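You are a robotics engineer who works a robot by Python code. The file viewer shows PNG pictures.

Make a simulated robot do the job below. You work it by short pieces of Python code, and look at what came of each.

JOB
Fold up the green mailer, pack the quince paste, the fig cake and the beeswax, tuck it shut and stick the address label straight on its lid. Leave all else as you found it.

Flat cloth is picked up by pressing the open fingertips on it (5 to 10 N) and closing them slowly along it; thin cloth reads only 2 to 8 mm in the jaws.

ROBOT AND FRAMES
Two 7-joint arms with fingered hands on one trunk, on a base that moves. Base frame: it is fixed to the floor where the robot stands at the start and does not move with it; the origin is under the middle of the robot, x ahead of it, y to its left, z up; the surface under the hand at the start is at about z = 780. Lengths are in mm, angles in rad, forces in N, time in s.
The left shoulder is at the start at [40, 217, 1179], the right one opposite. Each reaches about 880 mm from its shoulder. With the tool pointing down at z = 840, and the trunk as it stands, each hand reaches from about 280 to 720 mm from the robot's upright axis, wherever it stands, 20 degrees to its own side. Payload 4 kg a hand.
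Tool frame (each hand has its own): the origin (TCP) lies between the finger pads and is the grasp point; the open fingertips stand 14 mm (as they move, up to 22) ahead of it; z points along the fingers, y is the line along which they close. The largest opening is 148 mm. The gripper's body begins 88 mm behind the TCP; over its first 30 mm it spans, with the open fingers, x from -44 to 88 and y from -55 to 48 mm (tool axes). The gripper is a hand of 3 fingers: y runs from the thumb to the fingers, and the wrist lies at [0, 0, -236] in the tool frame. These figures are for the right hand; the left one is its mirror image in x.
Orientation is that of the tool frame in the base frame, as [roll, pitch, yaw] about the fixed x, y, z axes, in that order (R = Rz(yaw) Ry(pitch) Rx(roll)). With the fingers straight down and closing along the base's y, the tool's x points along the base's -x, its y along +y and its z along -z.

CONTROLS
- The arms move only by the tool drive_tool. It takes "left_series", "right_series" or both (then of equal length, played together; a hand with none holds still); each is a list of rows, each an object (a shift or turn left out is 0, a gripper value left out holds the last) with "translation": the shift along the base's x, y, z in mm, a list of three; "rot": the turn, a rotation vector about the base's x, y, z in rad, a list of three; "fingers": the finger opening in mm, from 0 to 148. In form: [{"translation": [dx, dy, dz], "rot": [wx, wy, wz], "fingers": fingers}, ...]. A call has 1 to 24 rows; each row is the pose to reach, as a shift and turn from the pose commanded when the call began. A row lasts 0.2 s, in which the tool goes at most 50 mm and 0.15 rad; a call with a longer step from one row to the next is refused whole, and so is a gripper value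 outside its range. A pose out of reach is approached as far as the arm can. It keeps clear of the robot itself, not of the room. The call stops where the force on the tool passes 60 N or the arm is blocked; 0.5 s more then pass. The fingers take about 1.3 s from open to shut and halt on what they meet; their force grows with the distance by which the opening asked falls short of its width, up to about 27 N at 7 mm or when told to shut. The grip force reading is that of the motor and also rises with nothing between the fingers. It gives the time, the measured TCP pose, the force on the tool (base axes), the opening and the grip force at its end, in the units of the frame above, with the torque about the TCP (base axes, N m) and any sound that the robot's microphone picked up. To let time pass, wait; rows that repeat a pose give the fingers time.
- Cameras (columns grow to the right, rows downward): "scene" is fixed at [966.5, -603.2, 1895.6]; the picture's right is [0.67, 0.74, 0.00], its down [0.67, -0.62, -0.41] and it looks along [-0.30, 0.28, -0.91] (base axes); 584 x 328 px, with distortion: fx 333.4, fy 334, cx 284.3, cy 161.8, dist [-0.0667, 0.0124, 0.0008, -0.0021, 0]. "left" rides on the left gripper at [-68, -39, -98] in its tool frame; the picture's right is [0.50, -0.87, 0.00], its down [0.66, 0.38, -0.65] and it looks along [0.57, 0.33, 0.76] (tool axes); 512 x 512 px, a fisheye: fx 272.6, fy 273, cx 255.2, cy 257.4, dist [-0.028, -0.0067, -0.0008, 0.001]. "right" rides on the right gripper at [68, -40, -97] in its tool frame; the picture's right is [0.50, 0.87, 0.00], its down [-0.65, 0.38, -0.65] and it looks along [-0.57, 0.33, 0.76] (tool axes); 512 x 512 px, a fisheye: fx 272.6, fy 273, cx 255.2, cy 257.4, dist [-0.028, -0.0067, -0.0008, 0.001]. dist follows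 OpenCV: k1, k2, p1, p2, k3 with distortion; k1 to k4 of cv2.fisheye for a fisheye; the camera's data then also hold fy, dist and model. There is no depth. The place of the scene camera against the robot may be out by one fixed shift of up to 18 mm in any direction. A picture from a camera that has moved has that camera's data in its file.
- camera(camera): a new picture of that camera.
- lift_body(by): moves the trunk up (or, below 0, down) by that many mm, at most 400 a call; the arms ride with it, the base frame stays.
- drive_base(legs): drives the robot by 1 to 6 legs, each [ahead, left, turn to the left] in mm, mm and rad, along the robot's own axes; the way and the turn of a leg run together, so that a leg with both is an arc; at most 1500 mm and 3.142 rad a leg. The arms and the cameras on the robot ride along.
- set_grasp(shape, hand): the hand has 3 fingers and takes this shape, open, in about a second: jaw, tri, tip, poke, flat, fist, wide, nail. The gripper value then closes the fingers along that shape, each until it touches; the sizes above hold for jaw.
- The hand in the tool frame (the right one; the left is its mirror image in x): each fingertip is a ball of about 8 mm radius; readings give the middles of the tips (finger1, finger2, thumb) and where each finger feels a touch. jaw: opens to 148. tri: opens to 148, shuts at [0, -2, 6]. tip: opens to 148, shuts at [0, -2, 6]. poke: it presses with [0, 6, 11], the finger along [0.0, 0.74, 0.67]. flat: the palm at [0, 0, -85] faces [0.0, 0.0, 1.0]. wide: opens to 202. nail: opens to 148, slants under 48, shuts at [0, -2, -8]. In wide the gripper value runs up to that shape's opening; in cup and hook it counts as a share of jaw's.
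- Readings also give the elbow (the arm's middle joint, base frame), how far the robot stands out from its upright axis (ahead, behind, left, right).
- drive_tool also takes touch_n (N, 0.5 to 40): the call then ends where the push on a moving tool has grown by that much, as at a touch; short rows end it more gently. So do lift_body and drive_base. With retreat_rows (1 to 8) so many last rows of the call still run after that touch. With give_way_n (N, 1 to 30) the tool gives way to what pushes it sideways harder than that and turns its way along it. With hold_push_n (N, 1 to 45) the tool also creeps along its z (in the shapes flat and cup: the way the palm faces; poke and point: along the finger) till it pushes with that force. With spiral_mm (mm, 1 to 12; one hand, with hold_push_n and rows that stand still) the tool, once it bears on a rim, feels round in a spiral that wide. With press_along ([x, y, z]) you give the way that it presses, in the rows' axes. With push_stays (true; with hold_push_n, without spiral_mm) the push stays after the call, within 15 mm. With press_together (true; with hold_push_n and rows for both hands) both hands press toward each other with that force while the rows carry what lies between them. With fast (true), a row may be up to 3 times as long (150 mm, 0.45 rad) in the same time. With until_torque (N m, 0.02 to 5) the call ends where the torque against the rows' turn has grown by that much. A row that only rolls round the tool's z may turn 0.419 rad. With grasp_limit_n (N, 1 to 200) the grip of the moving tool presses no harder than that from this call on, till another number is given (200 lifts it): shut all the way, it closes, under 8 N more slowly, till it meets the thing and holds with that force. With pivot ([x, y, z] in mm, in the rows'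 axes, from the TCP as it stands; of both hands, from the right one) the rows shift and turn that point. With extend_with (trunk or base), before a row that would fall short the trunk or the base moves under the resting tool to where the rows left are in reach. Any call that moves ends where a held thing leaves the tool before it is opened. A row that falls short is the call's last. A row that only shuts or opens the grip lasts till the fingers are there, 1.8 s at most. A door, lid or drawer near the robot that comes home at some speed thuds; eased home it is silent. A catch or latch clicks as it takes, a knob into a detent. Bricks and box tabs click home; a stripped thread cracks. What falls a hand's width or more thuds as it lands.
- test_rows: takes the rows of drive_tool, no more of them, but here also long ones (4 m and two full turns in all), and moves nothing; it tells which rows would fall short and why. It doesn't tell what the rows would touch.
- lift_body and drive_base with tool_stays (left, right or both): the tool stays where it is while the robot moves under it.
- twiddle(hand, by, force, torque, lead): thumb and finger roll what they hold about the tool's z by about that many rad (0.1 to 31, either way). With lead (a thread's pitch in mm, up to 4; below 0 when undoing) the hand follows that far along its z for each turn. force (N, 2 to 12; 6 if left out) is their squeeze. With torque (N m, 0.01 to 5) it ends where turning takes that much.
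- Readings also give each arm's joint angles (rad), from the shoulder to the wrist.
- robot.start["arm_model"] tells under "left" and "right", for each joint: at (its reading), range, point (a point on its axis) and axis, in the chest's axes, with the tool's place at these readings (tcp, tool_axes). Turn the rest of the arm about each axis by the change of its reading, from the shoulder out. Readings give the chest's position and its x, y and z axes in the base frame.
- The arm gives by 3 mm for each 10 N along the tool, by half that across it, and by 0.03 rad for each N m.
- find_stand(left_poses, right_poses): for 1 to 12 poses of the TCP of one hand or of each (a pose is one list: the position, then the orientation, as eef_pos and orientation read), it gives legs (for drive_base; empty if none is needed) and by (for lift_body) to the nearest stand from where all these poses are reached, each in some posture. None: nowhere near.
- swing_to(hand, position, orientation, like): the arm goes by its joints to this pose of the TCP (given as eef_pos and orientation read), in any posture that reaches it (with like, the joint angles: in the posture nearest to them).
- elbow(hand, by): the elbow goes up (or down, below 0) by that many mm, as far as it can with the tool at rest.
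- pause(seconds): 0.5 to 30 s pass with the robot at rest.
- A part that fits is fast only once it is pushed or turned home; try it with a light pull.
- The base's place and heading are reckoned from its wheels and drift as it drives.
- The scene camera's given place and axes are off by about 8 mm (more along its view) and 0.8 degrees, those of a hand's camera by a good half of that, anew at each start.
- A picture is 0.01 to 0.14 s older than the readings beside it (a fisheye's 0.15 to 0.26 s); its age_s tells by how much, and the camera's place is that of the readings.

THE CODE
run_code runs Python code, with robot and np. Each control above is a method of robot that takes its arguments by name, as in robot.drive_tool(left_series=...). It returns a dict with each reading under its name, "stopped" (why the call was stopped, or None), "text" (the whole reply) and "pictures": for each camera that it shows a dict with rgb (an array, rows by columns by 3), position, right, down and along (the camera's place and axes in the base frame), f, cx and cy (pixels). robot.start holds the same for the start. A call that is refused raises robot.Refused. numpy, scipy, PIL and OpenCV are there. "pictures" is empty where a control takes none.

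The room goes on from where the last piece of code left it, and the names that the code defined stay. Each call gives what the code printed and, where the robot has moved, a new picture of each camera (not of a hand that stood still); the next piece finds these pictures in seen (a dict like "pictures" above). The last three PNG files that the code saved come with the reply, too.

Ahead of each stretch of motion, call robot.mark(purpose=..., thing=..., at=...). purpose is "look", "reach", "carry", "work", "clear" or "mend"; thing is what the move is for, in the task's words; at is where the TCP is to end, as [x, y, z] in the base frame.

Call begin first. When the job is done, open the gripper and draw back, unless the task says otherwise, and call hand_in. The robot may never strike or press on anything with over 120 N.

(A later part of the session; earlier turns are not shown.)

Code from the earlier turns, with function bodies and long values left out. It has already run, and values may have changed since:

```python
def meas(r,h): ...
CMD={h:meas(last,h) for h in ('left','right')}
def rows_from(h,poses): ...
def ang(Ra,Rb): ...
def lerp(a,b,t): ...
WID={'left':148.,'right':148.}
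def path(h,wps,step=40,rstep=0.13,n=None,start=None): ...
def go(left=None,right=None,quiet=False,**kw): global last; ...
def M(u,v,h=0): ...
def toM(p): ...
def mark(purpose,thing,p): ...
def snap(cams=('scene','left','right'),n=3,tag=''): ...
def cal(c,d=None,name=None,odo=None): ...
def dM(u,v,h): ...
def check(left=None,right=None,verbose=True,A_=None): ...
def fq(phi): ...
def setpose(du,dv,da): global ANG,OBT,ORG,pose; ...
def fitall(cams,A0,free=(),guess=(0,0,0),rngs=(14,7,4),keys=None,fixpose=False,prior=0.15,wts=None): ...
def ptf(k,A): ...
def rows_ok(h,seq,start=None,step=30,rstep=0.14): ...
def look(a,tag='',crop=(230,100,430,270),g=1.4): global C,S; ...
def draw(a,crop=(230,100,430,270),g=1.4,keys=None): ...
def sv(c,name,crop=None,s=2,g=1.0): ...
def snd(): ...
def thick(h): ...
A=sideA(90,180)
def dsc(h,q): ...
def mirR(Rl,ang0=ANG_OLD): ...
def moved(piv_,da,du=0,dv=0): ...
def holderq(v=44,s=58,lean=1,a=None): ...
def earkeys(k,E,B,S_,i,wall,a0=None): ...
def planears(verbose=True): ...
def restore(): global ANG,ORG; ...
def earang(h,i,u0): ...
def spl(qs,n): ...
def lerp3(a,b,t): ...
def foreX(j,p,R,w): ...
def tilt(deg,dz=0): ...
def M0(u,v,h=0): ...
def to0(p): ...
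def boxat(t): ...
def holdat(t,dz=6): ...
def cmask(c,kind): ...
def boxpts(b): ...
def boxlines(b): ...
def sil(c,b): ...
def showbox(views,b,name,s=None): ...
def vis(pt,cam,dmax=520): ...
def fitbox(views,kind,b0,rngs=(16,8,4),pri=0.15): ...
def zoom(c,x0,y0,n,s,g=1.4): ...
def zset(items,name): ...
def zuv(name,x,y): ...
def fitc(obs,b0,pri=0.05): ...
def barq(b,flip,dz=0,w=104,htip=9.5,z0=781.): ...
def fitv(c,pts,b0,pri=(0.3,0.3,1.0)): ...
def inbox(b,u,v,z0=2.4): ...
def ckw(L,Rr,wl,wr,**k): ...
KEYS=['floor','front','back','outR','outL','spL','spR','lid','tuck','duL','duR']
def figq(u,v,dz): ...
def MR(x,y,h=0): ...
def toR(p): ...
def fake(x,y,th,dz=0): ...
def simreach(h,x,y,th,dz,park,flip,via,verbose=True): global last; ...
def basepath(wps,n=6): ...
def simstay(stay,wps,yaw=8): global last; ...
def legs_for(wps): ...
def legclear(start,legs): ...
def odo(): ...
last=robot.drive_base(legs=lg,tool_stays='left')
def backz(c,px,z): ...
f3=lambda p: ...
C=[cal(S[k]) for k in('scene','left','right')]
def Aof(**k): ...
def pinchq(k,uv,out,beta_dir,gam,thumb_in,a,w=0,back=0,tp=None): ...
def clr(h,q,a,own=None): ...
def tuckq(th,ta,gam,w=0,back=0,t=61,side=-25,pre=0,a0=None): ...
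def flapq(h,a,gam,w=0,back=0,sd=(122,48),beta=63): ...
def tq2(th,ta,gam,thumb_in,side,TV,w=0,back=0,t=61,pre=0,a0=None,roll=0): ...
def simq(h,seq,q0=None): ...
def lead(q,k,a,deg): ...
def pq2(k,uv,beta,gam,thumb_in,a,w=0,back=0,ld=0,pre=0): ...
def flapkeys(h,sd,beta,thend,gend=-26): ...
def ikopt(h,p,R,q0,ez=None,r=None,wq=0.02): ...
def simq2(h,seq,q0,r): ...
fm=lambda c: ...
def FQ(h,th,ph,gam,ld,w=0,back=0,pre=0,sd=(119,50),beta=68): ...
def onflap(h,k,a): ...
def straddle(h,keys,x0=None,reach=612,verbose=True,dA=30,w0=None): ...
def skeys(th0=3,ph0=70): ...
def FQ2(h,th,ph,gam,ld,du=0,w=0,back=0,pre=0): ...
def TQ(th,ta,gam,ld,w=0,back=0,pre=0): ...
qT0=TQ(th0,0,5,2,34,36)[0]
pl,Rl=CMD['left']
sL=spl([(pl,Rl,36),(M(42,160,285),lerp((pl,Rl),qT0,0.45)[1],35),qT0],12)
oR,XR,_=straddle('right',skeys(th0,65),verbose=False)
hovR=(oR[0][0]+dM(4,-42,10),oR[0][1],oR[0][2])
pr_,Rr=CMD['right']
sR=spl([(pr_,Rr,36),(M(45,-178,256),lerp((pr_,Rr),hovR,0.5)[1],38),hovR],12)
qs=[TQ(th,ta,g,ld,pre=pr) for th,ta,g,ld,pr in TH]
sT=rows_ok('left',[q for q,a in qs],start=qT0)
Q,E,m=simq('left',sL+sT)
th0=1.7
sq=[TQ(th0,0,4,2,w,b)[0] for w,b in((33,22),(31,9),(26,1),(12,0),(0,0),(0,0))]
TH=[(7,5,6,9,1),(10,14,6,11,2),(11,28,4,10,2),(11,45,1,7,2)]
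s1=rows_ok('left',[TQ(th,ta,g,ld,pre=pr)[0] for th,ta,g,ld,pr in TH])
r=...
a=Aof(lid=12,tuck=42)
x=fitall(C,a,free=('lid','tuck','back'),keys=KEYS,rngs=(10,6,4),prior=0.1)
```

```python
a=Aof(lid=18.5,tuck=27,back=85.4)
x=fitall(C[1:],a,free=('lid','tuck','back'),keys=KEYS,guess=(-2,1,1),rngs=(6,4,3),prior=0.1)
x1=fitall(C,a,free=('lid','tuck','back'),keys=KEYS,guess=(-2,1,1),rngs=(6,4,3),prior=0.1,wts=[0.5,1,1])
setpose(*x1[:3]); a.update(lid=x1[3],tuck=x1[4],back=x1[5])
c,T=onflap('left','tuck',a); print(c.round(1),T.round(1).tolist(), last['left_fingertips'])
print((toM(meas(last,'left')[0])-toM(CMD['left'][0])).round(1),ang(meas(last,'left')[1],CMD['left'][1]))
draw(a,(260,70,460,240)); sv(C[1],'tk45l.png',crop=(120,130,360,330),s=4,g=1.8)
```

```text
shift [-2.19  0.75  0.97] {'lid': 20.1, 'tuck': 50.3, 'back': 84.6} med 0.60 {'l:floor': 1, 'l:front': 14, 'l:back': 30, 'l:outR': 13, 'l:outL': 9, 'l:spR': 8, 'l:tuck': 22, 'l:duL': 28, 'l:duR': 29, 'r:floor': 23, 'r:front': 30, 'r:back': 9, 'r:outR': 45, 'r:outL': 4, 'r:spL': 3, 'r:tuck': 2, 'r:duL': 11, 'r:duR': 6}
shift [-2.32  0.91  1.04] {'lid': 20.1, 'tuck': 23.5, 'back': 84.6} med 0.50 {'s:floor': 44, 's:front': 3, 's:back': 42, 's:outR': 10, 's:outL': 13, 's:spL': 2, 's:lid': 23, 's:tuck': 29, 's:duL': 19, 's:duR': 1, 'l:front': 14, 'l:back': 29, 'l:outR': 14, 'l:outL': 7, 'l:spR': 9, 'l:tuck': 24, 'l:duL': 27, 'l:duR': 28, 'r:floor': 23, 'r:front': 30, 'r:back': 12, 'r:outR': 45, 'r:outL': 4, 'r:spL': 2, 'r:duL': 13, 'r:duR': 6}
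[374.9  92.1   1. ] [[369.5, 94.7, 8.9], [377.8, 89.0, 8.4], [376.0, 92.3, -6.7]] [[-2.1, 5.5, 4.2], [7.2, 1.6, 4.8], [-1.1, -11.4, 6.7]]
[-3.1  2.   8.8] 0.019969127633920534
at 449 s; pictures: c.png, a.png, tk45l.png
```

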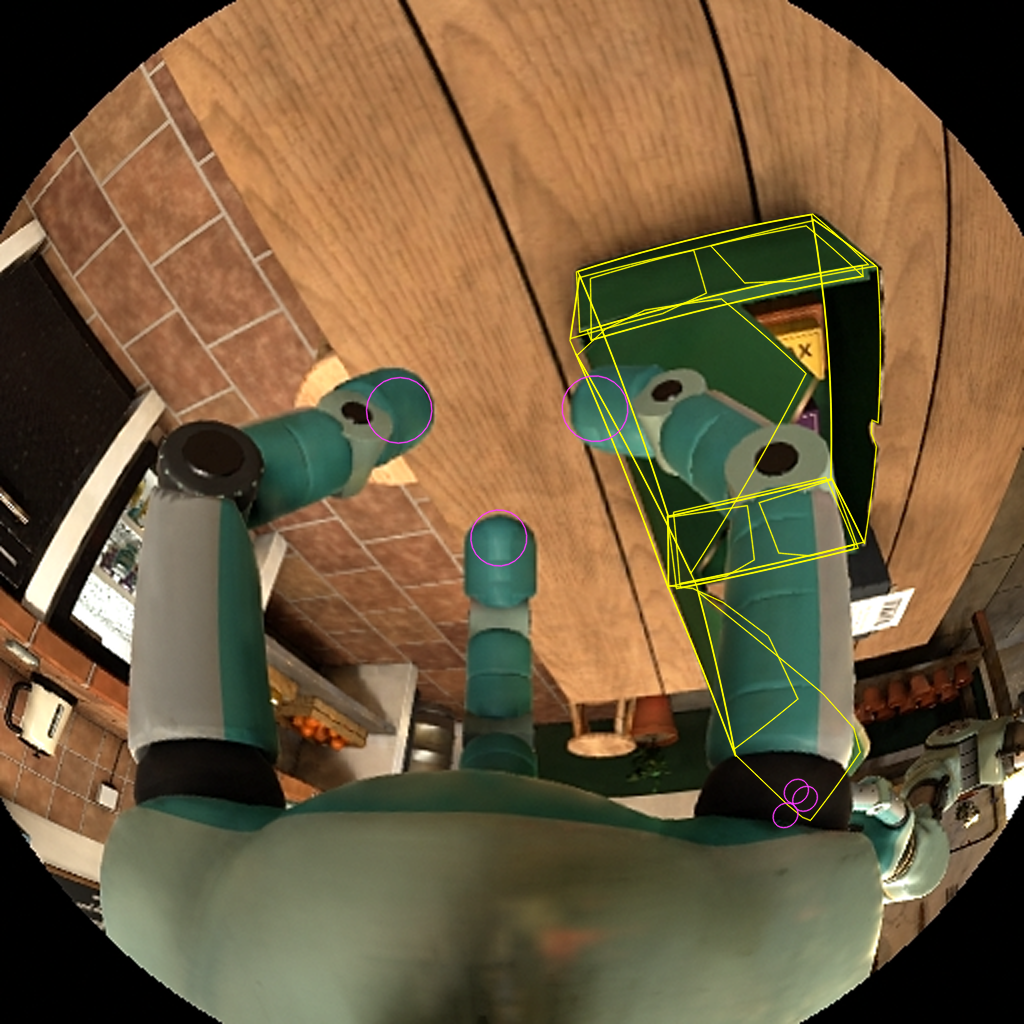

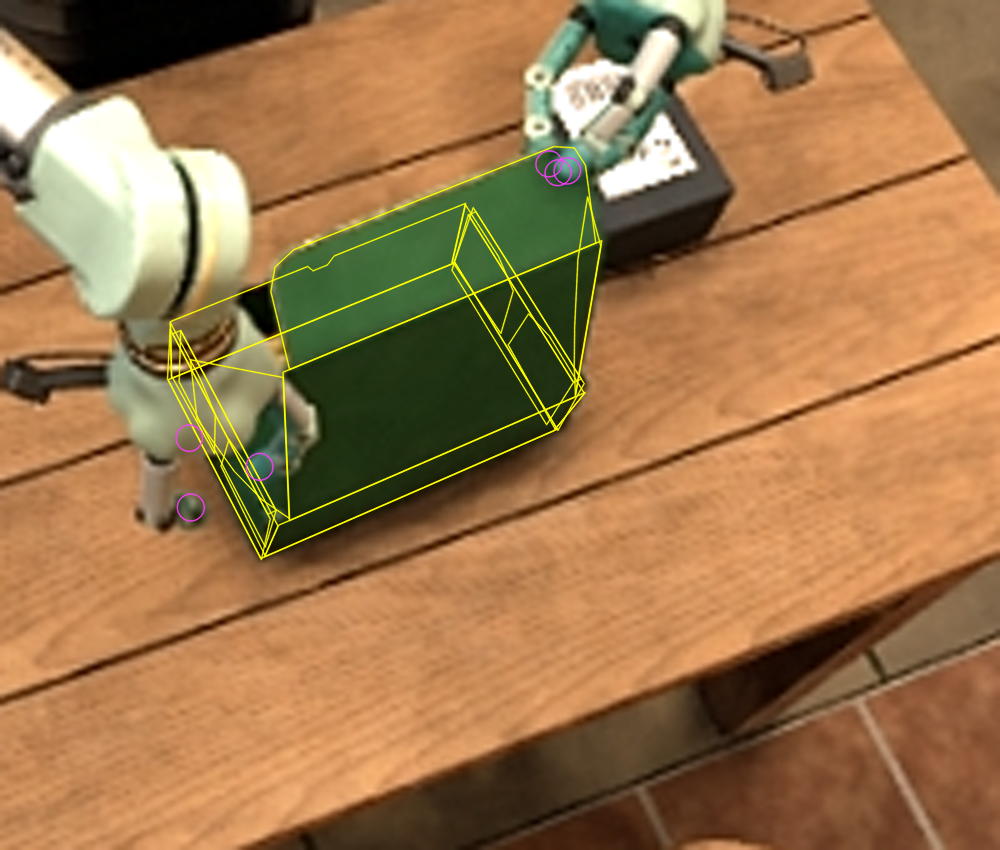

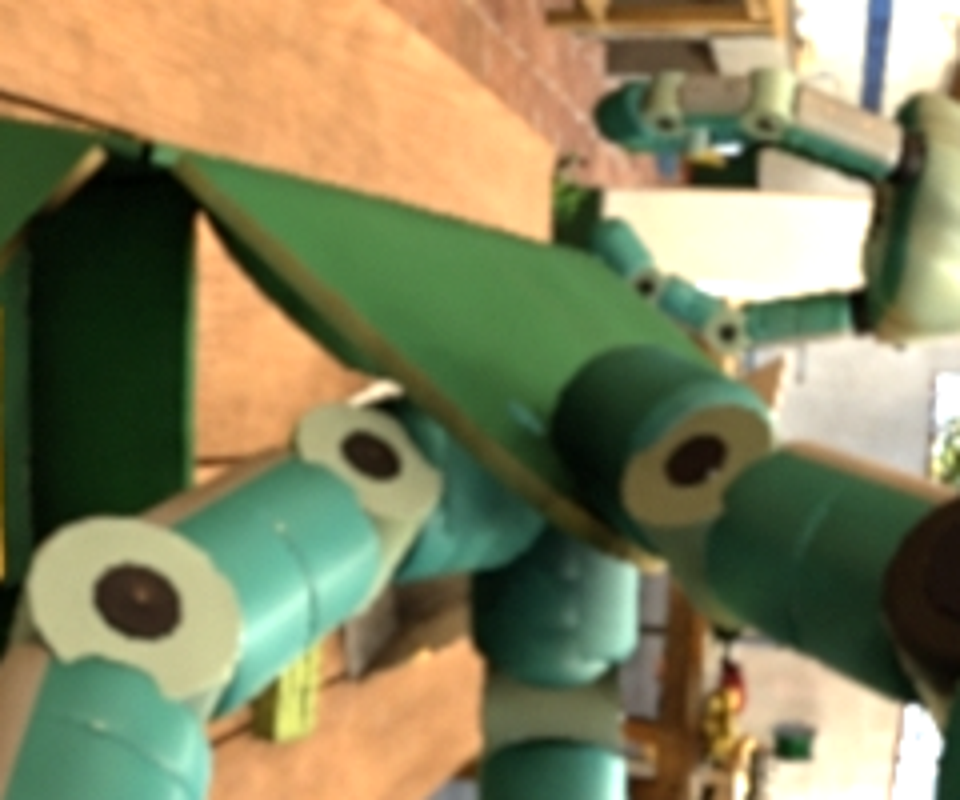

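```python
A.update(back=84.6,lid=20.1,tuck=23.5)
TH=[(16,46,3,9,7),(14,66,-2,5,5),(13,86,-7,0,4)]
qs=[TQ(th,ta,g,ld,pre=pr) for th,ta,g,ld,pr in TH]
print(toM(CMD['left'][0]).round())
for q,a in qs: print('  ',toM(q[0]).round(),fm(clr('left',q,a,'tuck')))
s2=rows_ok('left',[q for q,a in qs],step=12); print(len(s2))
print(robot.test_rows(left_series=rows_from('left',s2))['text'][:60])
mark('work','tuck of the green mailer',s2[-1][0])
r=go(left=s2)
S1=snap(n=1,tag='tk86'); C1=[cal(S1[k]) for k in('scene','left','right')]
rel=[TQ(11,72,-4,2,w=2,pre=1)[0],TQ(9,62,-2,3,w=14)[0],TQ(8,57,-2,3,w=26,back=3)[0],TQ(8,56,-2,3,w=30,back=16)[0],TQ(8,56,-2,3,w=34,back=40)[0]]
if not r['stopped']:
    mark('clear','tuck of the green mailer',rel[-1][0])
    r=go(left=rows_ok('left',rel))
a=Aof(lid=9,tuck=54); look(a,'tkrel')
x=fitall(C1,Aof(lid=14,tuck=82),free=('lid','tuck','back'),keys=KEYS,rngs=(10,6,4),prior=0.1)
x=fitall(C,a,free=('lid','tuck','back','duL','duR'),keys=KEYS,rngs=(10,6,4),prior=0.1)
```

```text
[ 11.  95. 267.]
   [ 10.  96. 260.] [(6, 'tuck', 'f2.1'), (26, 'duL', 'f0.0'), (36, 'lid', 'f0.2')]
   [  7.  96. 246.] [(9, 'tuck', 'f2.1'), (15, 'duL', 'f0.0'), (39, 'lid', 'f0.2')]
   [  8.  96. 228.] [(2, 'duL', 'f0.0'), (11, 'tuck', 'f0.1'), (42, 'lid', 'f0.2')]
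5
every row is in reach
left fingertips at the last pose, as n
t 450.0 stopped: None
  left [722.0, -17.1, 1012.4] [-1.643, 0.052, -2.825] F [-1.6, 0.4, 5.7] T [-0.08, -0.11, -0.04] w 2.0 g 24.0
  | left_touch: [-, -, [0.2, -5.3, 5.6]]
  | left joints allow a turn about the tool's z of: [3.84, -4.363]
  | stops so far: 2
t 452.0 stopped: None
  left [733.6, 13.1, 1060.7] [-1.906, -0.399, -2.761] F [0.4, 0.9, 0.0] T [-0.02, 0.01, -0.01] w 34.4 g 0.0
  | left joints allow a turn about the tool's z of: [3.142, -3.665]
  | stops so far: 2
shift [-0.16  0.37 -0.49] {'lid': 11.5, 'tuck': 82.2, 'back': 86.2} med 0.83 {'s:floor': 42, 's:front': 25, 's:back': 43, 's:outR': 10, 's:outL': 13, 's:spL': 2, 's:lid': 24, 's:tuck': 29, 's:duL': 24, 's:duR': 2, 'l:floor': 20, 'l:front': 3, 'l:back': 3, 'l:outR': 7, 'l:outL': 32, 'l:spL': 2, 'l:lid': 48, 'l:tuck': 34, 'l:duL': 24, 'r:floor': 21, 'r:front': 34, 'r:back': 11, 'r:outR': 45, 'r:outL': 5, 'r:spL': 4, 'r:spR': 7, 'r:tuck': 17, 'r:duL': 2, 'r:duR': 21}
shift [ 0.86 -0.58 -0.38] {'lid': 4.2, 'tuck': 60.9, 'back': 86.8, 'duL': 59.5, 'duR': 58.1} med 1.00 {'s:floor': 42, 's:front': 24, 's:back': 43, 's:outR': 10, 's:outL': 13, 's:spL': 2, 's:lid': 23, 's:tuck': 27, 's:duL': 29, 's:duR': 1, 'l:floor': 23, 'l:front': 11, 'l:back': 7, 'l:outR': 7, 'l:outL': 45, 'l:lid': 45, 'l:tuck': 25, 'l:duL': 30, 'l:duR': 18, 'r:floor': 22, 'r:front': 34, 'r:back': 13, 'r:outR': 45, 'r:outL': 5, 'r:spL': 4, 'r:spR': 9, 'r:lid': 31, 'r:tuck': 18, 'r:duL': 6, 'r:duR': 22}
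at 452 s; pictures: scene, left, b.png, c.png, a.png
```

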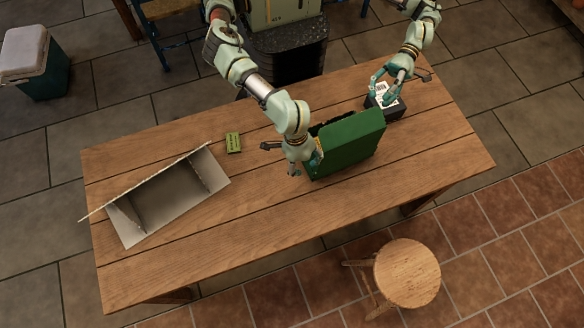

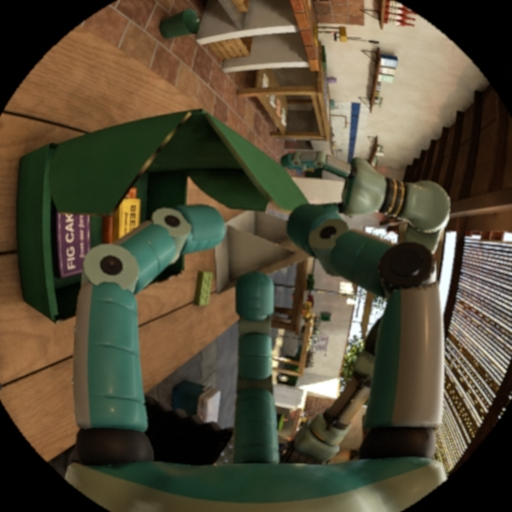

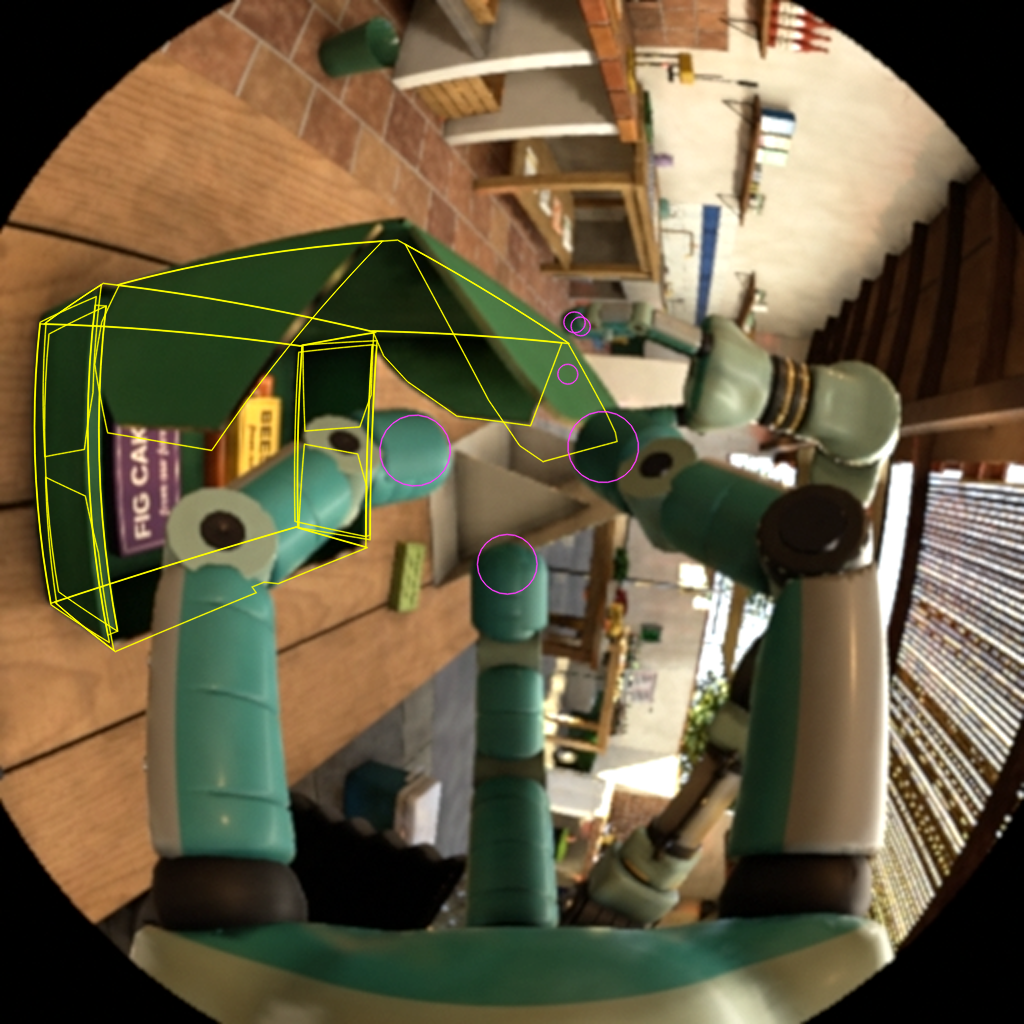

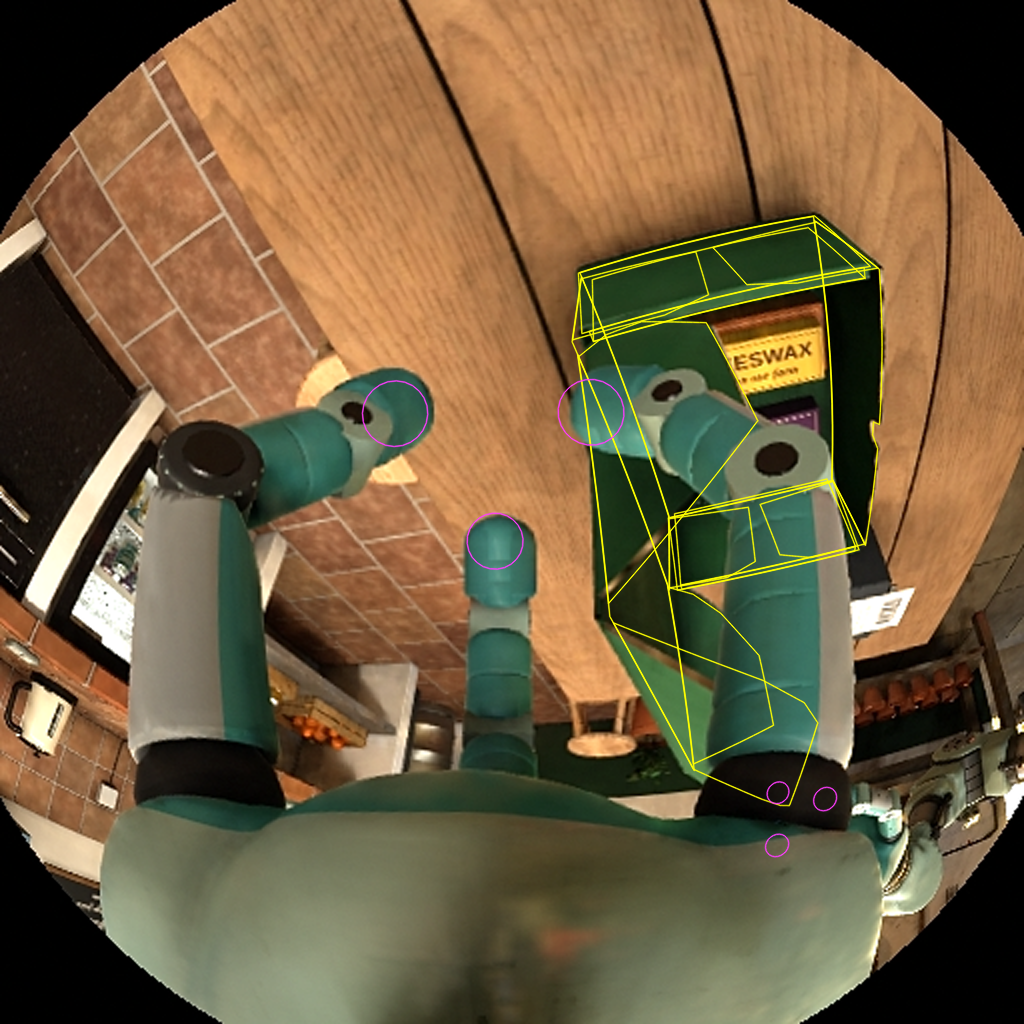

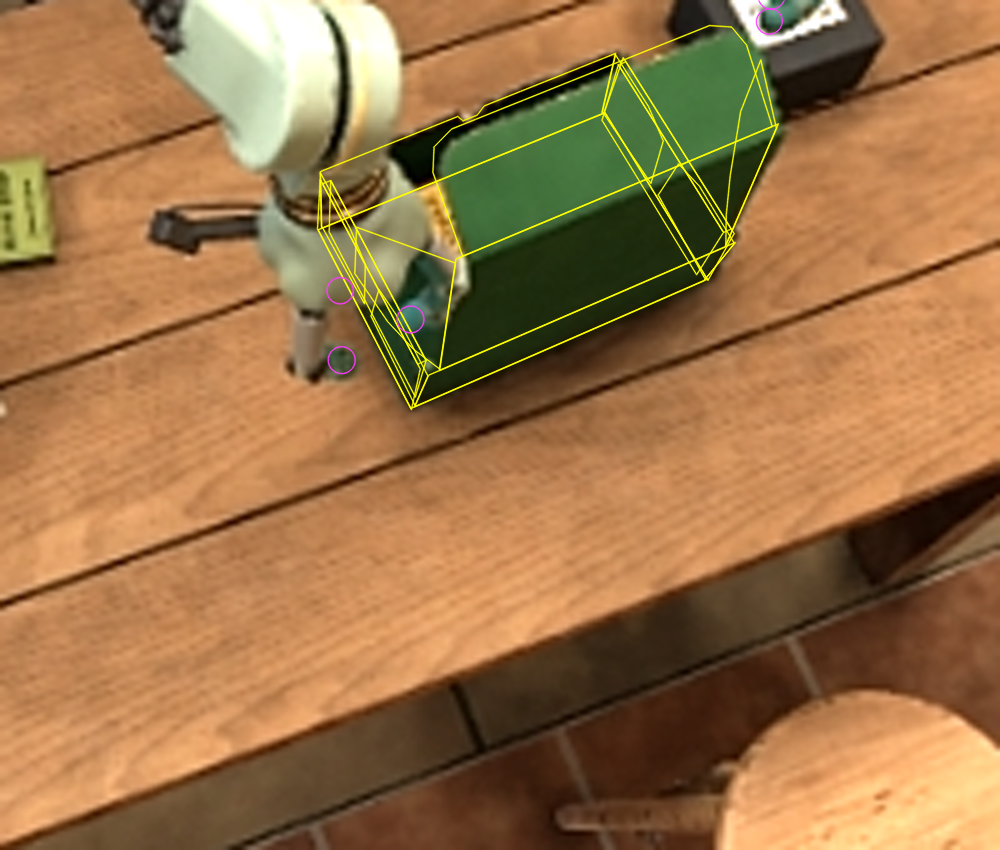

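```python
setpose(0.8,-0.5,-0.35); A.update(lid=4.2,tuck=58,back=86.5,duL=59.5,duR=58.5)
def sk2():
    f=lambda th,ph:Aof(lid=th,du=ph,tuck=58)
    return [(f(4,59),2,3,134,134),(f(6,76),-1.5,0,133,133),(f(12,94),-3.5,0,132,132),(f(24,94),-3.5,-1.5,130,130),(f(39,94),-3,-2,129,129),(f(53,93),-2.5,-2,128,128)]
SK=sk2(); ST={}; SX={}
for h in('left','right'): ST[h],SX[h],_=straddle(h,SK,reach=620)
hovL=(ST['left'][0][0]+dM(4,34,10),ST['left'][0][1],ST['left'][0][2]); pl,Rl=CMD['left']
sL=spl([(pl,Rl,34),(M(66,172,265),lerp((pl,Rl),hovL,0.6)[1],37),hovL,ST['left'][0]],14)
print(min(clr('left',q,A)[0] for q in sL[:-2]),max(ang(a[1],b[1]) for a,b in zip(sL,sL[1:])))
for q in sL[-5:]: print(toM(q[0]).round(),fm(clr('left',q,A)))
sR=[(CMD['right'][0],CMD['right'][1],WID['right'])]*11+path('right',[ST['right'][0]],n=3)
for q in sR[-4:]: print(toM(q[0]).round(),fm(clr('right',q,A)))
check(sL+rows_ok('left',ST['left'][1:],start=ST['left'][0]),sR+rows_ok('right',ST['right'][1:],start=ST['right'][0]))
```

```text
4 59 [ 89. 134. 218.] [-0.    0.19  0.98] w 39 reach 622 [0.4, -0.8, -1.6, 1.3, 0.4, -3.1, 0.0, 1.2, 0.1, 0.0, 0.0, 0.0]
  6 76 [ 79. 127. 215.] [0.05 0.27 0.96] w 39 reach 621 [-0.4, -0.6, -1.6, 0.7, -0.3, -1.1, 0.0, 1.6, 1.0, 0.0, 0.0, 0.0]
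  12 94 [ 63. 118. 211.] [0.02 0.37 0.93] w 39 reach 594 [-0.8, 0.2, -1.0, 1.0, -1.0, 1.3, 0.0, 0.0, 1.8, 0.0, 0.0, 0.0]
  24 94 [ 36. 118. 200.] [-0.06  0.45  0.89] w 38 reach 545 [-0.6, -0.0, -0.3, 0.3, 0.0, 0.9, 0.0, 0.0, 1.4, 0.0, 0.0, 0.0]
  39 94 [  8. 119. 180.] [-0.15  0.52  0.84] w 37 reach 491 [-0.3, -0.0, 0.6, -0.6, 0.1, 0.6, 0.0, 0.0, 0.6, 0.0, 0.0, 0.0]
  53 93 [-12. 120. 156.] [-0.23  0.57  0.79] w 37 reach 451 [-0.0, 0.0, 1.4, -1.4, -0.1, 0.2, 0.0, 0.0, 0.0, 0.0, 0.0, 0.0]
  4 59 [  88. -136.  221.] [-0.11 -0.16  0.98] w 39 reach 622 [0.3, -2.0, -1.5, 2.5, 0.5, -3.8, 0.0, 2.9, 1.2, 0.0, 0.0, 0.0]
  6 76 [  78. -129.  216.] [-0.05 -0.25  0.97] w 39 reach 623 [-0.8, -1.7, -1.9, 1.6, 0.0, -2.0, 0.6, 3.6, 1.9, 0.0, 0.0, 0.0]
  12 94 [  63. -119.  212.] [-0.04 -0.35  0.94] w 38 reach 609 [-1.0, 0.0, -1.3, 1.1, -0.8, 0.7, 0.0, 0.4, 2.0, 0.0, 0.0, 0.0]
  24 94 [  36. -119.  200.] [-0.1  -0.43  0.9 ] w 38 reach 567 [-0.6, -0.0, -0.4, 0.4, 0.1, 0.6, 0.0, 0.0, 1.5, 0.0, 0.0, 0.0]
  39 94 [   8. -119.  180.] [-0.17 -0.5   0.85] w 37 reach 518 [-0.3, -0.0, 0.6, -0.6, 0.1, 0.5, 0.0, 0.0, 0.7, 0.0, 0.0, 0.0]
  53 93 [ -12. -120.  157.] [-0.24 -0.56  0.79] w 37 reach 481 [-0.0, 0.0, 1.4, -1.4, -0.2, 0.2, 0.0, 0.0, 0.0, 0.0, 0.0, 0.0]
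(6, 'tuck', np.str_('f1.2')) 0.17629842445774677
[ 84. 197. 255.] [(49, 'duL', 'f1.2'), (50, 'lid', 'f1.2'), (54, 'tuck', 'f1.2')]
[ 90. 201. 248.] [(52, 'duL', 'f1.2'), (53, 'lid', 'f1.2'), (57, 'tuck', 'f1.2')]
[ 94. 194. 240.] [(45, 'lid', 'f1.2'), (46, 'duL', 'f1.2'), (50, 'tuck', 'f1.2')]
[ 93. 173. 230.] [(24, 'lid', 'f1.2'), (25, 'duL', 'f1.2'), (28, 'tuck', 'f1.2')]
[ 89. 134. 218.] [(2, 'duL', 'f0.2'), (4, 'lid', 'f1.2'), (5, 'tuck', 'f1.1')]
[  88. -179.  232.] [(29, 'lid', 'f1.1'), (30, 'duR', 'f1.2'), (33, 'tuck', 'f1.1')]
[  88. -164.  228.] [(16, 'lid', 'f1.2'), (17, 'duR', 'f1.2'), (19, 'tuck', 'f1.1')]
[  88. -150.  224.] [(6, 'duR', 'f1.2'), (6, 'lid', 'f1.2'), (8, 'tuck', 'f1.2')]
[  88. -136.  221.] [(0, 'duR', 'f0.2'), (3, 'lid', 'f1.2'), (3, 'tuck', 'f1.2')]
22 rows {'l -ik': (-0.2, 10), 'l table': (135, 21, 'f0.2'), 'r -ik': (-0.3, 11), 'r table': (135, 21, 'f0.2'), 'hands': (168, 16, 'f1.1', 'f1.1'), 'l disp': (91, 21, 'cam'), 'r board': (96, 21, 'fore')}
  left [ 1.19  0.74 -0.94  1.8  -2.12  1.59  1.34] elbow [-229.  454.  236.]
  right [ 1.85  0.73 -1.95  1.67 -1.31  0.89  1.23] elbow [-279. -429.  395.]
at 452 s; pictures: none, as the robot has not moved
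```

```python
def bez(P,t):
    P=[np.array(p,float) for p in P]
    while len(P)>1: P=[a*(1-t)+b*t for a,b in zip(P,P[1:])]
    return P[0]
def bpath(q0,mid,q1,n,rend=0.85,rstart=0.,ease=True):
    out=[]
    for i in range(1,n+1):
        t=i/n; s=1-(1-t)**1.35 if ease else t; f=np.clip((t-rstart)/(rend-rstart),0,1)
        out.append((bez([q0[0]]+list(mid)+[q1[0]],s),lerp(q0,q1,f)[1],q0[2]+(q1[2]-q0[2])*f))
    return out
cur=lambda h:(CMD[h][0],CMD[h][1],WID[h])
sL=bpath(cur('left'),[M(55,172,275),M(102,185,228)],ST['left'][0],15,rend=0.87)
sR=[cur('right')]*10+bpath(cur('right'),[M(98,-155,226)],ST['right'][0],5)
print(max(ang(a[1],b[1]) for a,b in zip(sL,sL[1:])))
for q in sL[::2]: print(toM(q[0]).round(),fm(clr('left',q,A))[:2])
for q in sR[-5:]: print(toM(q[0]).round(),fm(clr('right',q,A))[:2])
f1={h:rows_ok(h,ST[h][1:3],start=ST[h][0],step=8) for h in ST}
print([len(v) for v in f1.values()])
t=robot.test_rows(left_series=rows_from('left',sL+f1['left']),right_series=rows_from('right',sR+f1['right']))['text'][:200]; print(t)
if t.startswith('every') and min(clr('left',q,A)[0][0] for q in sL[:-2])>3:
    mark('reach','lid and dust flaps of the green mailer',ST['left'][0][0])
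    r=go(sL,sR)
    look(A,'st0')
    x=fitall(C,A,free=('lid','tuck','back','duL','duR'),keys=KEYS,rngs=(8,5,3),prior=0.1)
```

```text
0.13497429137936998
[ 19. 140. 278.] [(19, 'tuck', 'f1.2'), (35, 'duL', 'f0.2')]
[ 43. 156. 269.] [(17, 'tuck', 'f1.2'), (33, 'duL', 'f0.2')]
[ 63. 165. 257.] [(22, 'tuck', 'f1.2'), (29, 'duL', 'f1.2')]
[ 77. 167. 245.] [(19, 'duL', 'f1.2'), (22, 'lid', 'f1.2')]
[ 87. 163. 234.] [(12, 'duL', 'f1.2'), (13, 'lid', 'f1.2')]
[ 91. 155. 226.] [(4, 'lid', 'f1.2'), (5, 'duL', 'f1.2')]
[ 91. 143. 221.] [(6, 'duL', 'f1.2'), (6, 'lid', 'f1.2')]
[ 89. 134. 218.] [(2, 'duL', 'f0.2'), (4, 'lid', 'f1.2')]
[  92. -167.  229.] [(20, 'lid', 'f1.2'), (22, 'duR', 'f1.2')]
[  93. -156.  226.] [(14, 'duR', 'f1.2'), (14, 'lid', 'f1.2')]
[  92. -147.  224.] [(9, 'duR', 'f1.2'), (9, 'lid', 'f1.2')]
[  90. -140.  222.] [(5, 'duR', 'f0.2'), (6, 'lid', 'f1.2')]
[  88. -136.  221.] [(0, 'duR', 'f0.2'), (3, 'lid', 'f1.2')]
[5, 5]
every row is in reach
left fingertips at the last pose, as now bent (base frame): [[762.0, -7.0, 987.0], [787.0, -41.0, 996.0], [804.0, -4.0, 980.0]]
right fingertips at the last pose, as now bent (ba
at 452 s; pictures: scene
```

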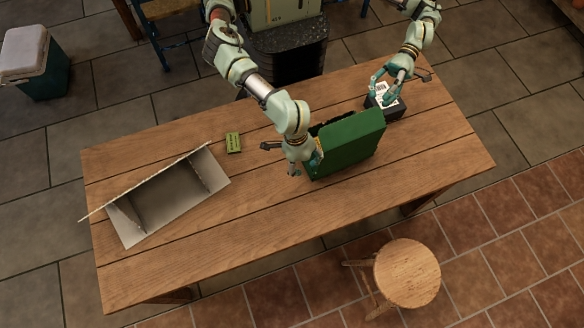

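```python
sL=bpath(cur('left'),[M(58,172,275),M(116,186,228)],ST['left'][0],15,rend=0.87)
mc=[clr('left',q,A)[0][0] for q in sL]; print(mc)
t=robot.test_rows(left_series=rows_from('left',sL+f1['left']),right_series=rows_from('right',sR+f1['right']))['text'][:200]; print(t[:30])
if t.startswith('every') and min(mc[:-2])>5:
    mark('reach','lid and dust flaps of the green mailer',ST['left'][0][0])
    r=go(sL,sR)
    look(A,'st0')
    x=fitall(C,A,free=('lid','tuck','back','duL','duR'),keys=KEYS,rngs=(8,5,3),prior=0.1)
```

```text
[19, 16, 17, 20, 23, 23, 20, 17, 14, 10, 7, 7, 8, 6, 2]
every row is in reach
left fin
t 456.2 stopped: None
  left [814.0, -6.7, 998.8] [3.014, -0.135, -1.077] F [0.1, -0.2, 0.0] T [-0.02, -0.02, 0.01] w 39.4 g 0.1
  right [728.7, -266.1, 1004.1] [3.094, 0.181, -2.728] F [0.6, 0.5, 0.4] T [0.04, -0.01, 0.0] w 37.4 g 0.0
  | left joints allow a turn about the tool's z of: [3.665, -2.618]
  | right joints allow a turn about the tool's z of: [2.269, -3.665]
  | stops so far: 2
shift [ 0.33 -1.14 -0.12] {'lid': 4.1, 'tuck': 78.3, 'back': 86.5, 'duL': 61.5, 'duR': 59.1} med 0.84 {'s:floor': 35, 's:front': 19, 's:back': 41, 's:outR': 7, 's:outL': 13, 's:spL': 2, 's:spR': 4, 's:lid': 14, 's:tuck': 6, 's:duL': 15, 's:duR': 2, 'l:floor': 2, 'l:front': 12, 'l:back': 2, 'l:outR': 14, 'l:outL': 36, 'l:spR': 9, 'l:lid': 13, 'l:tuck': 16, 'l:duL': 28, 'l:duR': 11, 'r:floor': 22, 'r:front': 20, 'r:back': 6, 'r:outR': 45, 'r:outL': 9, 'r:spL': 9, 'r:lid': 34, 'r:tuck': 17, 'r:duL': 11, 'r:duR': 25}
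at 456 s; pictures: scene, right, left, b.png, c.png, a.png
```

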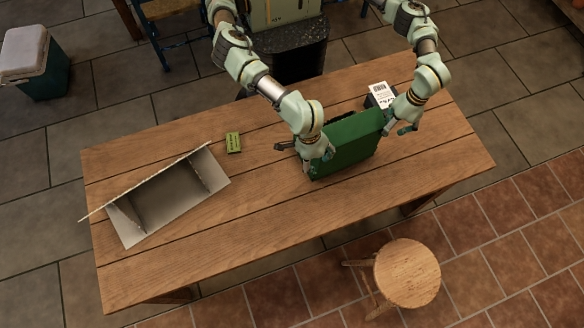

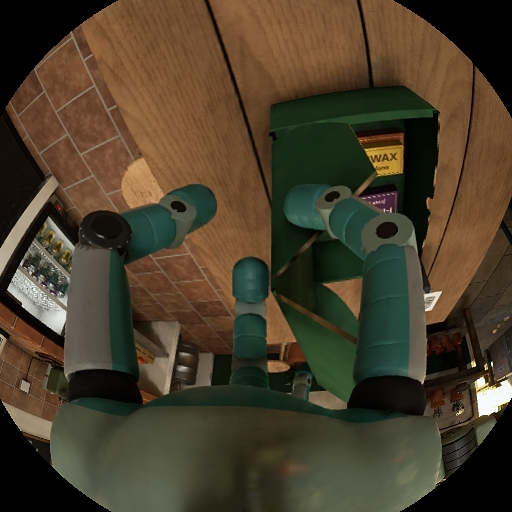

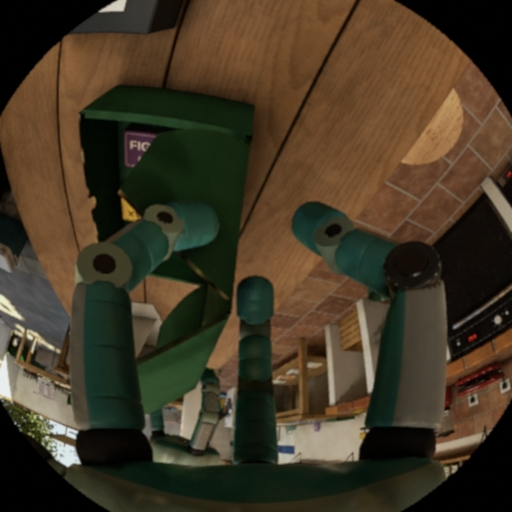

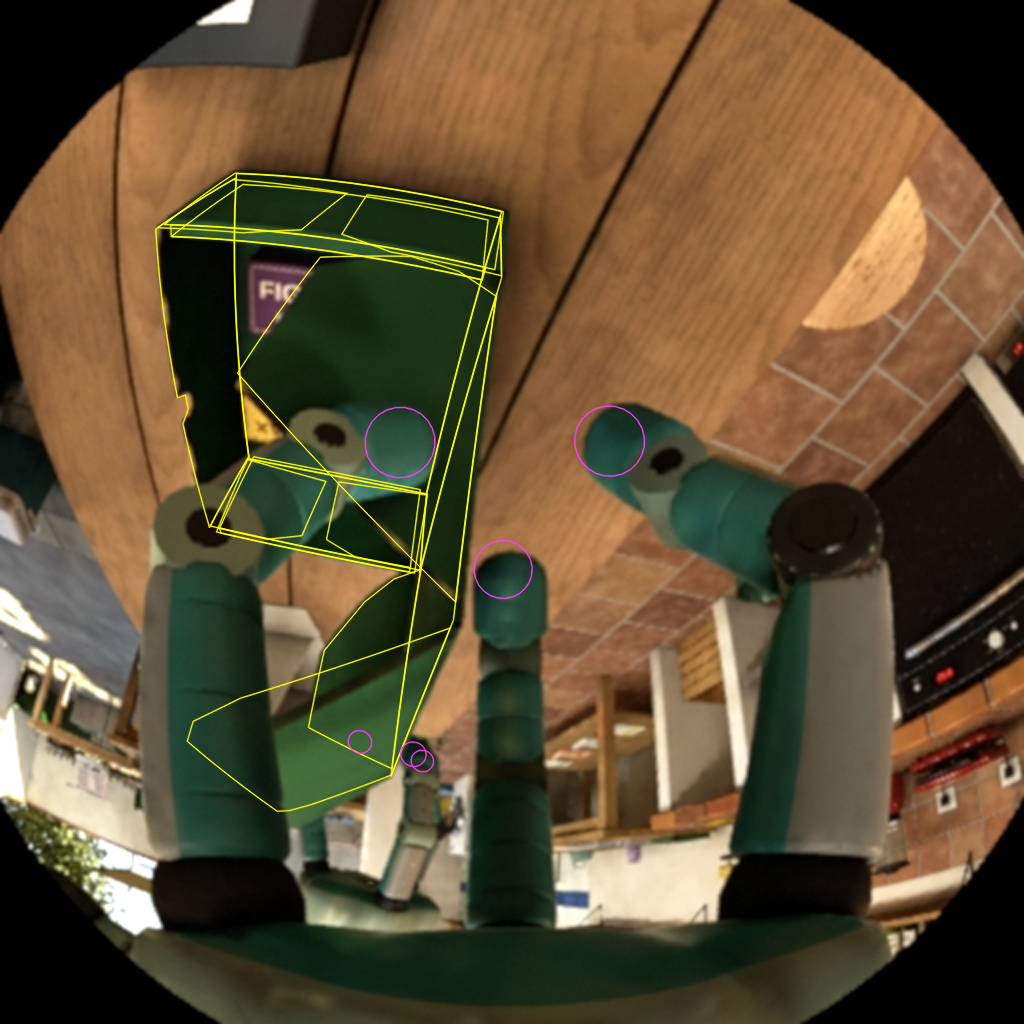

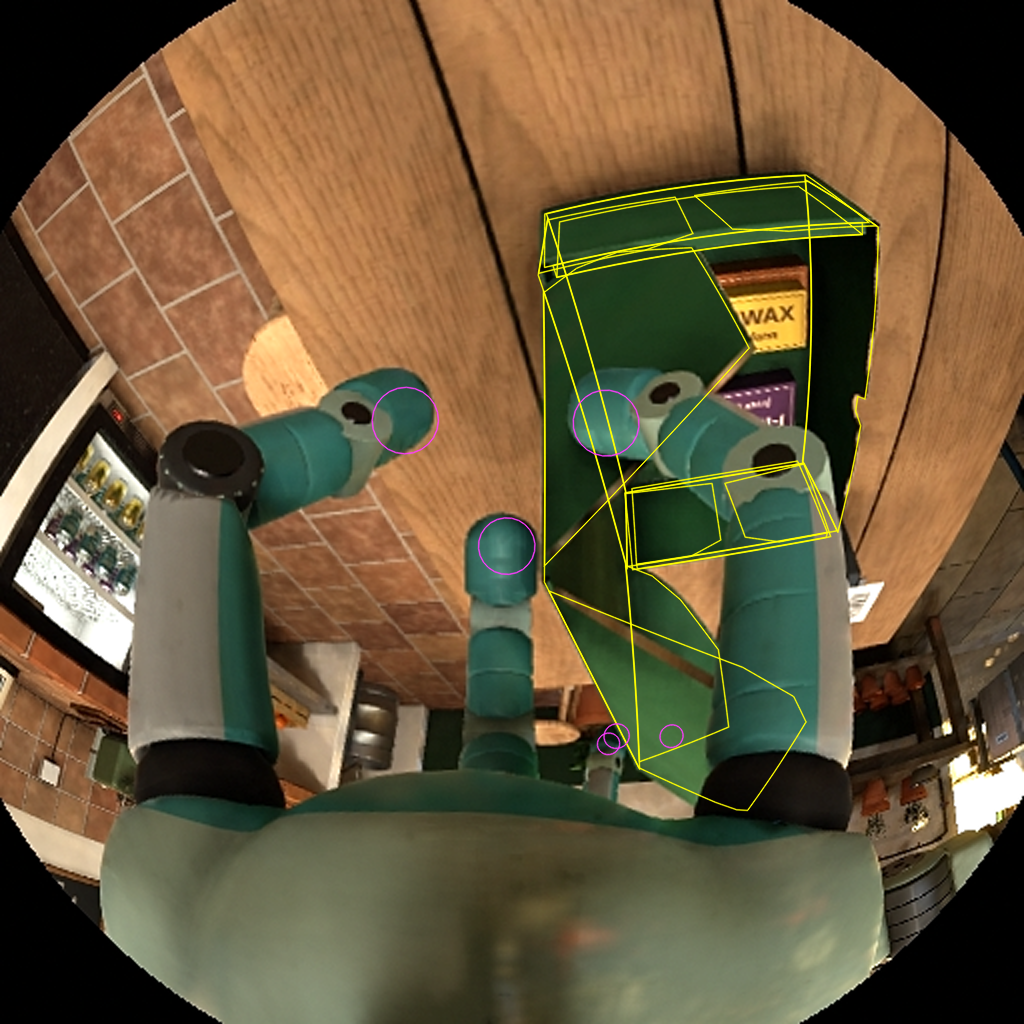

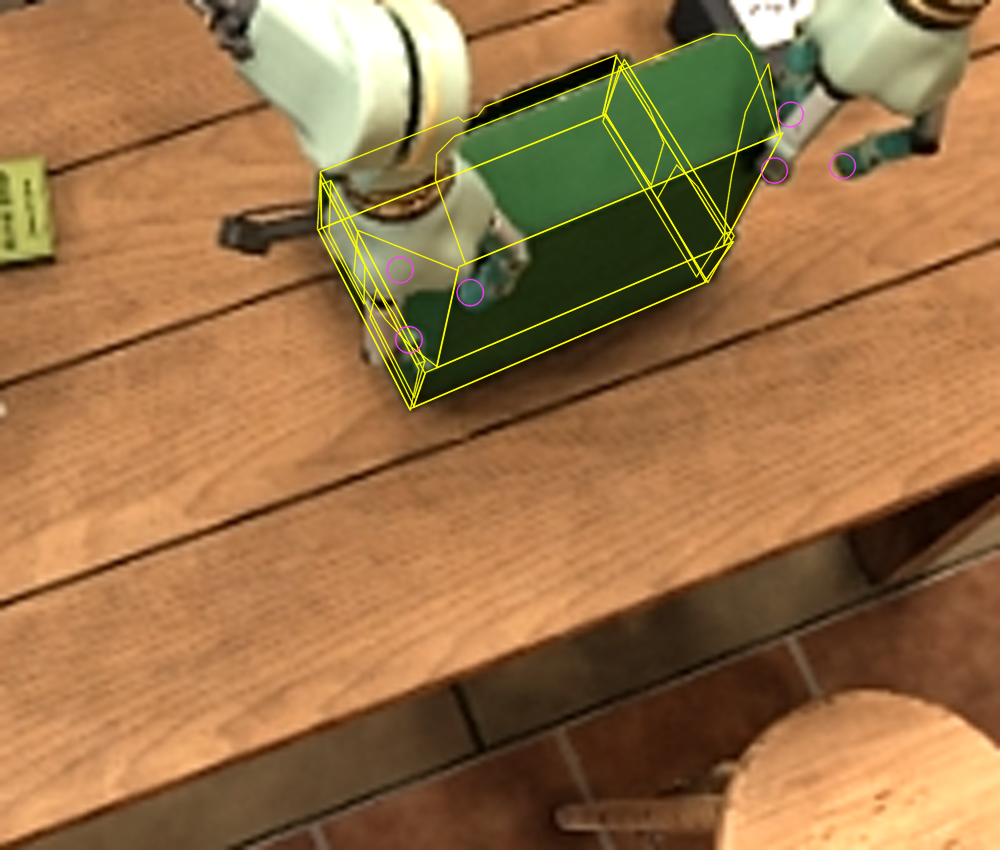

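```python
d=dM(0.3,-0.9,0); setpose(0.3,-0.9,0); A.update(tuck=50)
ST={h:[(q[0]+d,q[1],q[2]) for q in ST[h]] for h in ST}
f1={h:rows_ok(h,ST[h][1:3],step=8) for h in ST}
mark('work','dust flaps of the green mailer',ST['left'][2][0])
r=go(f1['left'],f1['right'])
a=Aof(lid=12,du=92); look(a,'st2')
x=fitall(C[1:],a,free=('lid','back','duL','duR'),keys=KEYS,rngs=(8,5,3),prior=0.1)
def tipsON(h,a):
    k='duL' if h=='left' else 'duR'; p,Rm=meas(last,h); T=[toM(p+Rm@np.array(tp)) for tp in last[h+'_fingertips']]
    Ra,ta=ptf(k,a); Rb,tb=ptf('lid',a); return ((T[0]-ta)@Ra).round(1),((T[1]-tb)@Rb).round(1),[t.round(1) for t in T[:2]]
for h in ST: print(h,tipsON(h,a))
```

```text
t 457.8 stopped: None
  left [784.8, -14.8, 991.1] [2.828, -0.212, -0.904] F [1.7, 3.1, -0.7] T [0.01, -0.04, -0.06] w 39.7 g 0.1
  right [711.0, -243.4, 992.1] [2.86, 0.235, -2.892] F [-0.4, -2.7, 1.8] T [0.0, 0.03, 0.08] w 37.4 g 0.2
  | left_touch: [[-21.1, 15.3, 14.4], -, -]
  | right_touch: [[21.3, 15.6, 14.7], -, -]
  | left joints allow a turn about the tool's z of: [4.014, -2.269]
  | right joints allow a turn about the tool's z of: [2.269, -3.84]
  | stops so far: 2
shift [ 0.21 -0.13 -0.24] {'lid': 10.4, 'back': 87.7, 'duL': 97.2, 'duR': 91.9} med 0.61 {'l:floor': 22, 'l:front': 30, 'l:back': 4, 'l:outR': 4, 'l:outL': 45, 'l:spR': 4, 'l:lid': 20, 'l:tuck': 6, 'l:duL': 29, 'l:duR': 7, 'r:floor': 21, 'r:front': 33, 'r:back': 4, 'r:outR': 45, 'r:outL': 3, 'r:spL': 4, 'r:lid': 31, 'r:tuck': 13, 'r:duL': 8, 'r:duR': 32}
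left (array([287.6, 144.3,  -7.4]), array([292.4,  92.9,  -8.2]), [array([ 36.2, 122. , 202.8]), array([ 74.5,  92.9, 213.4])])
right (array([ 288.3, -143.4,   -6.5]), array([293.8, -95.3,  -8.1]), [array([  37. , -121.2,  203.6]), array([ 74.2, -95.3, 214.8])])
at 458 s; pictures: scene, right, left, b.png, c.png, a.png
```

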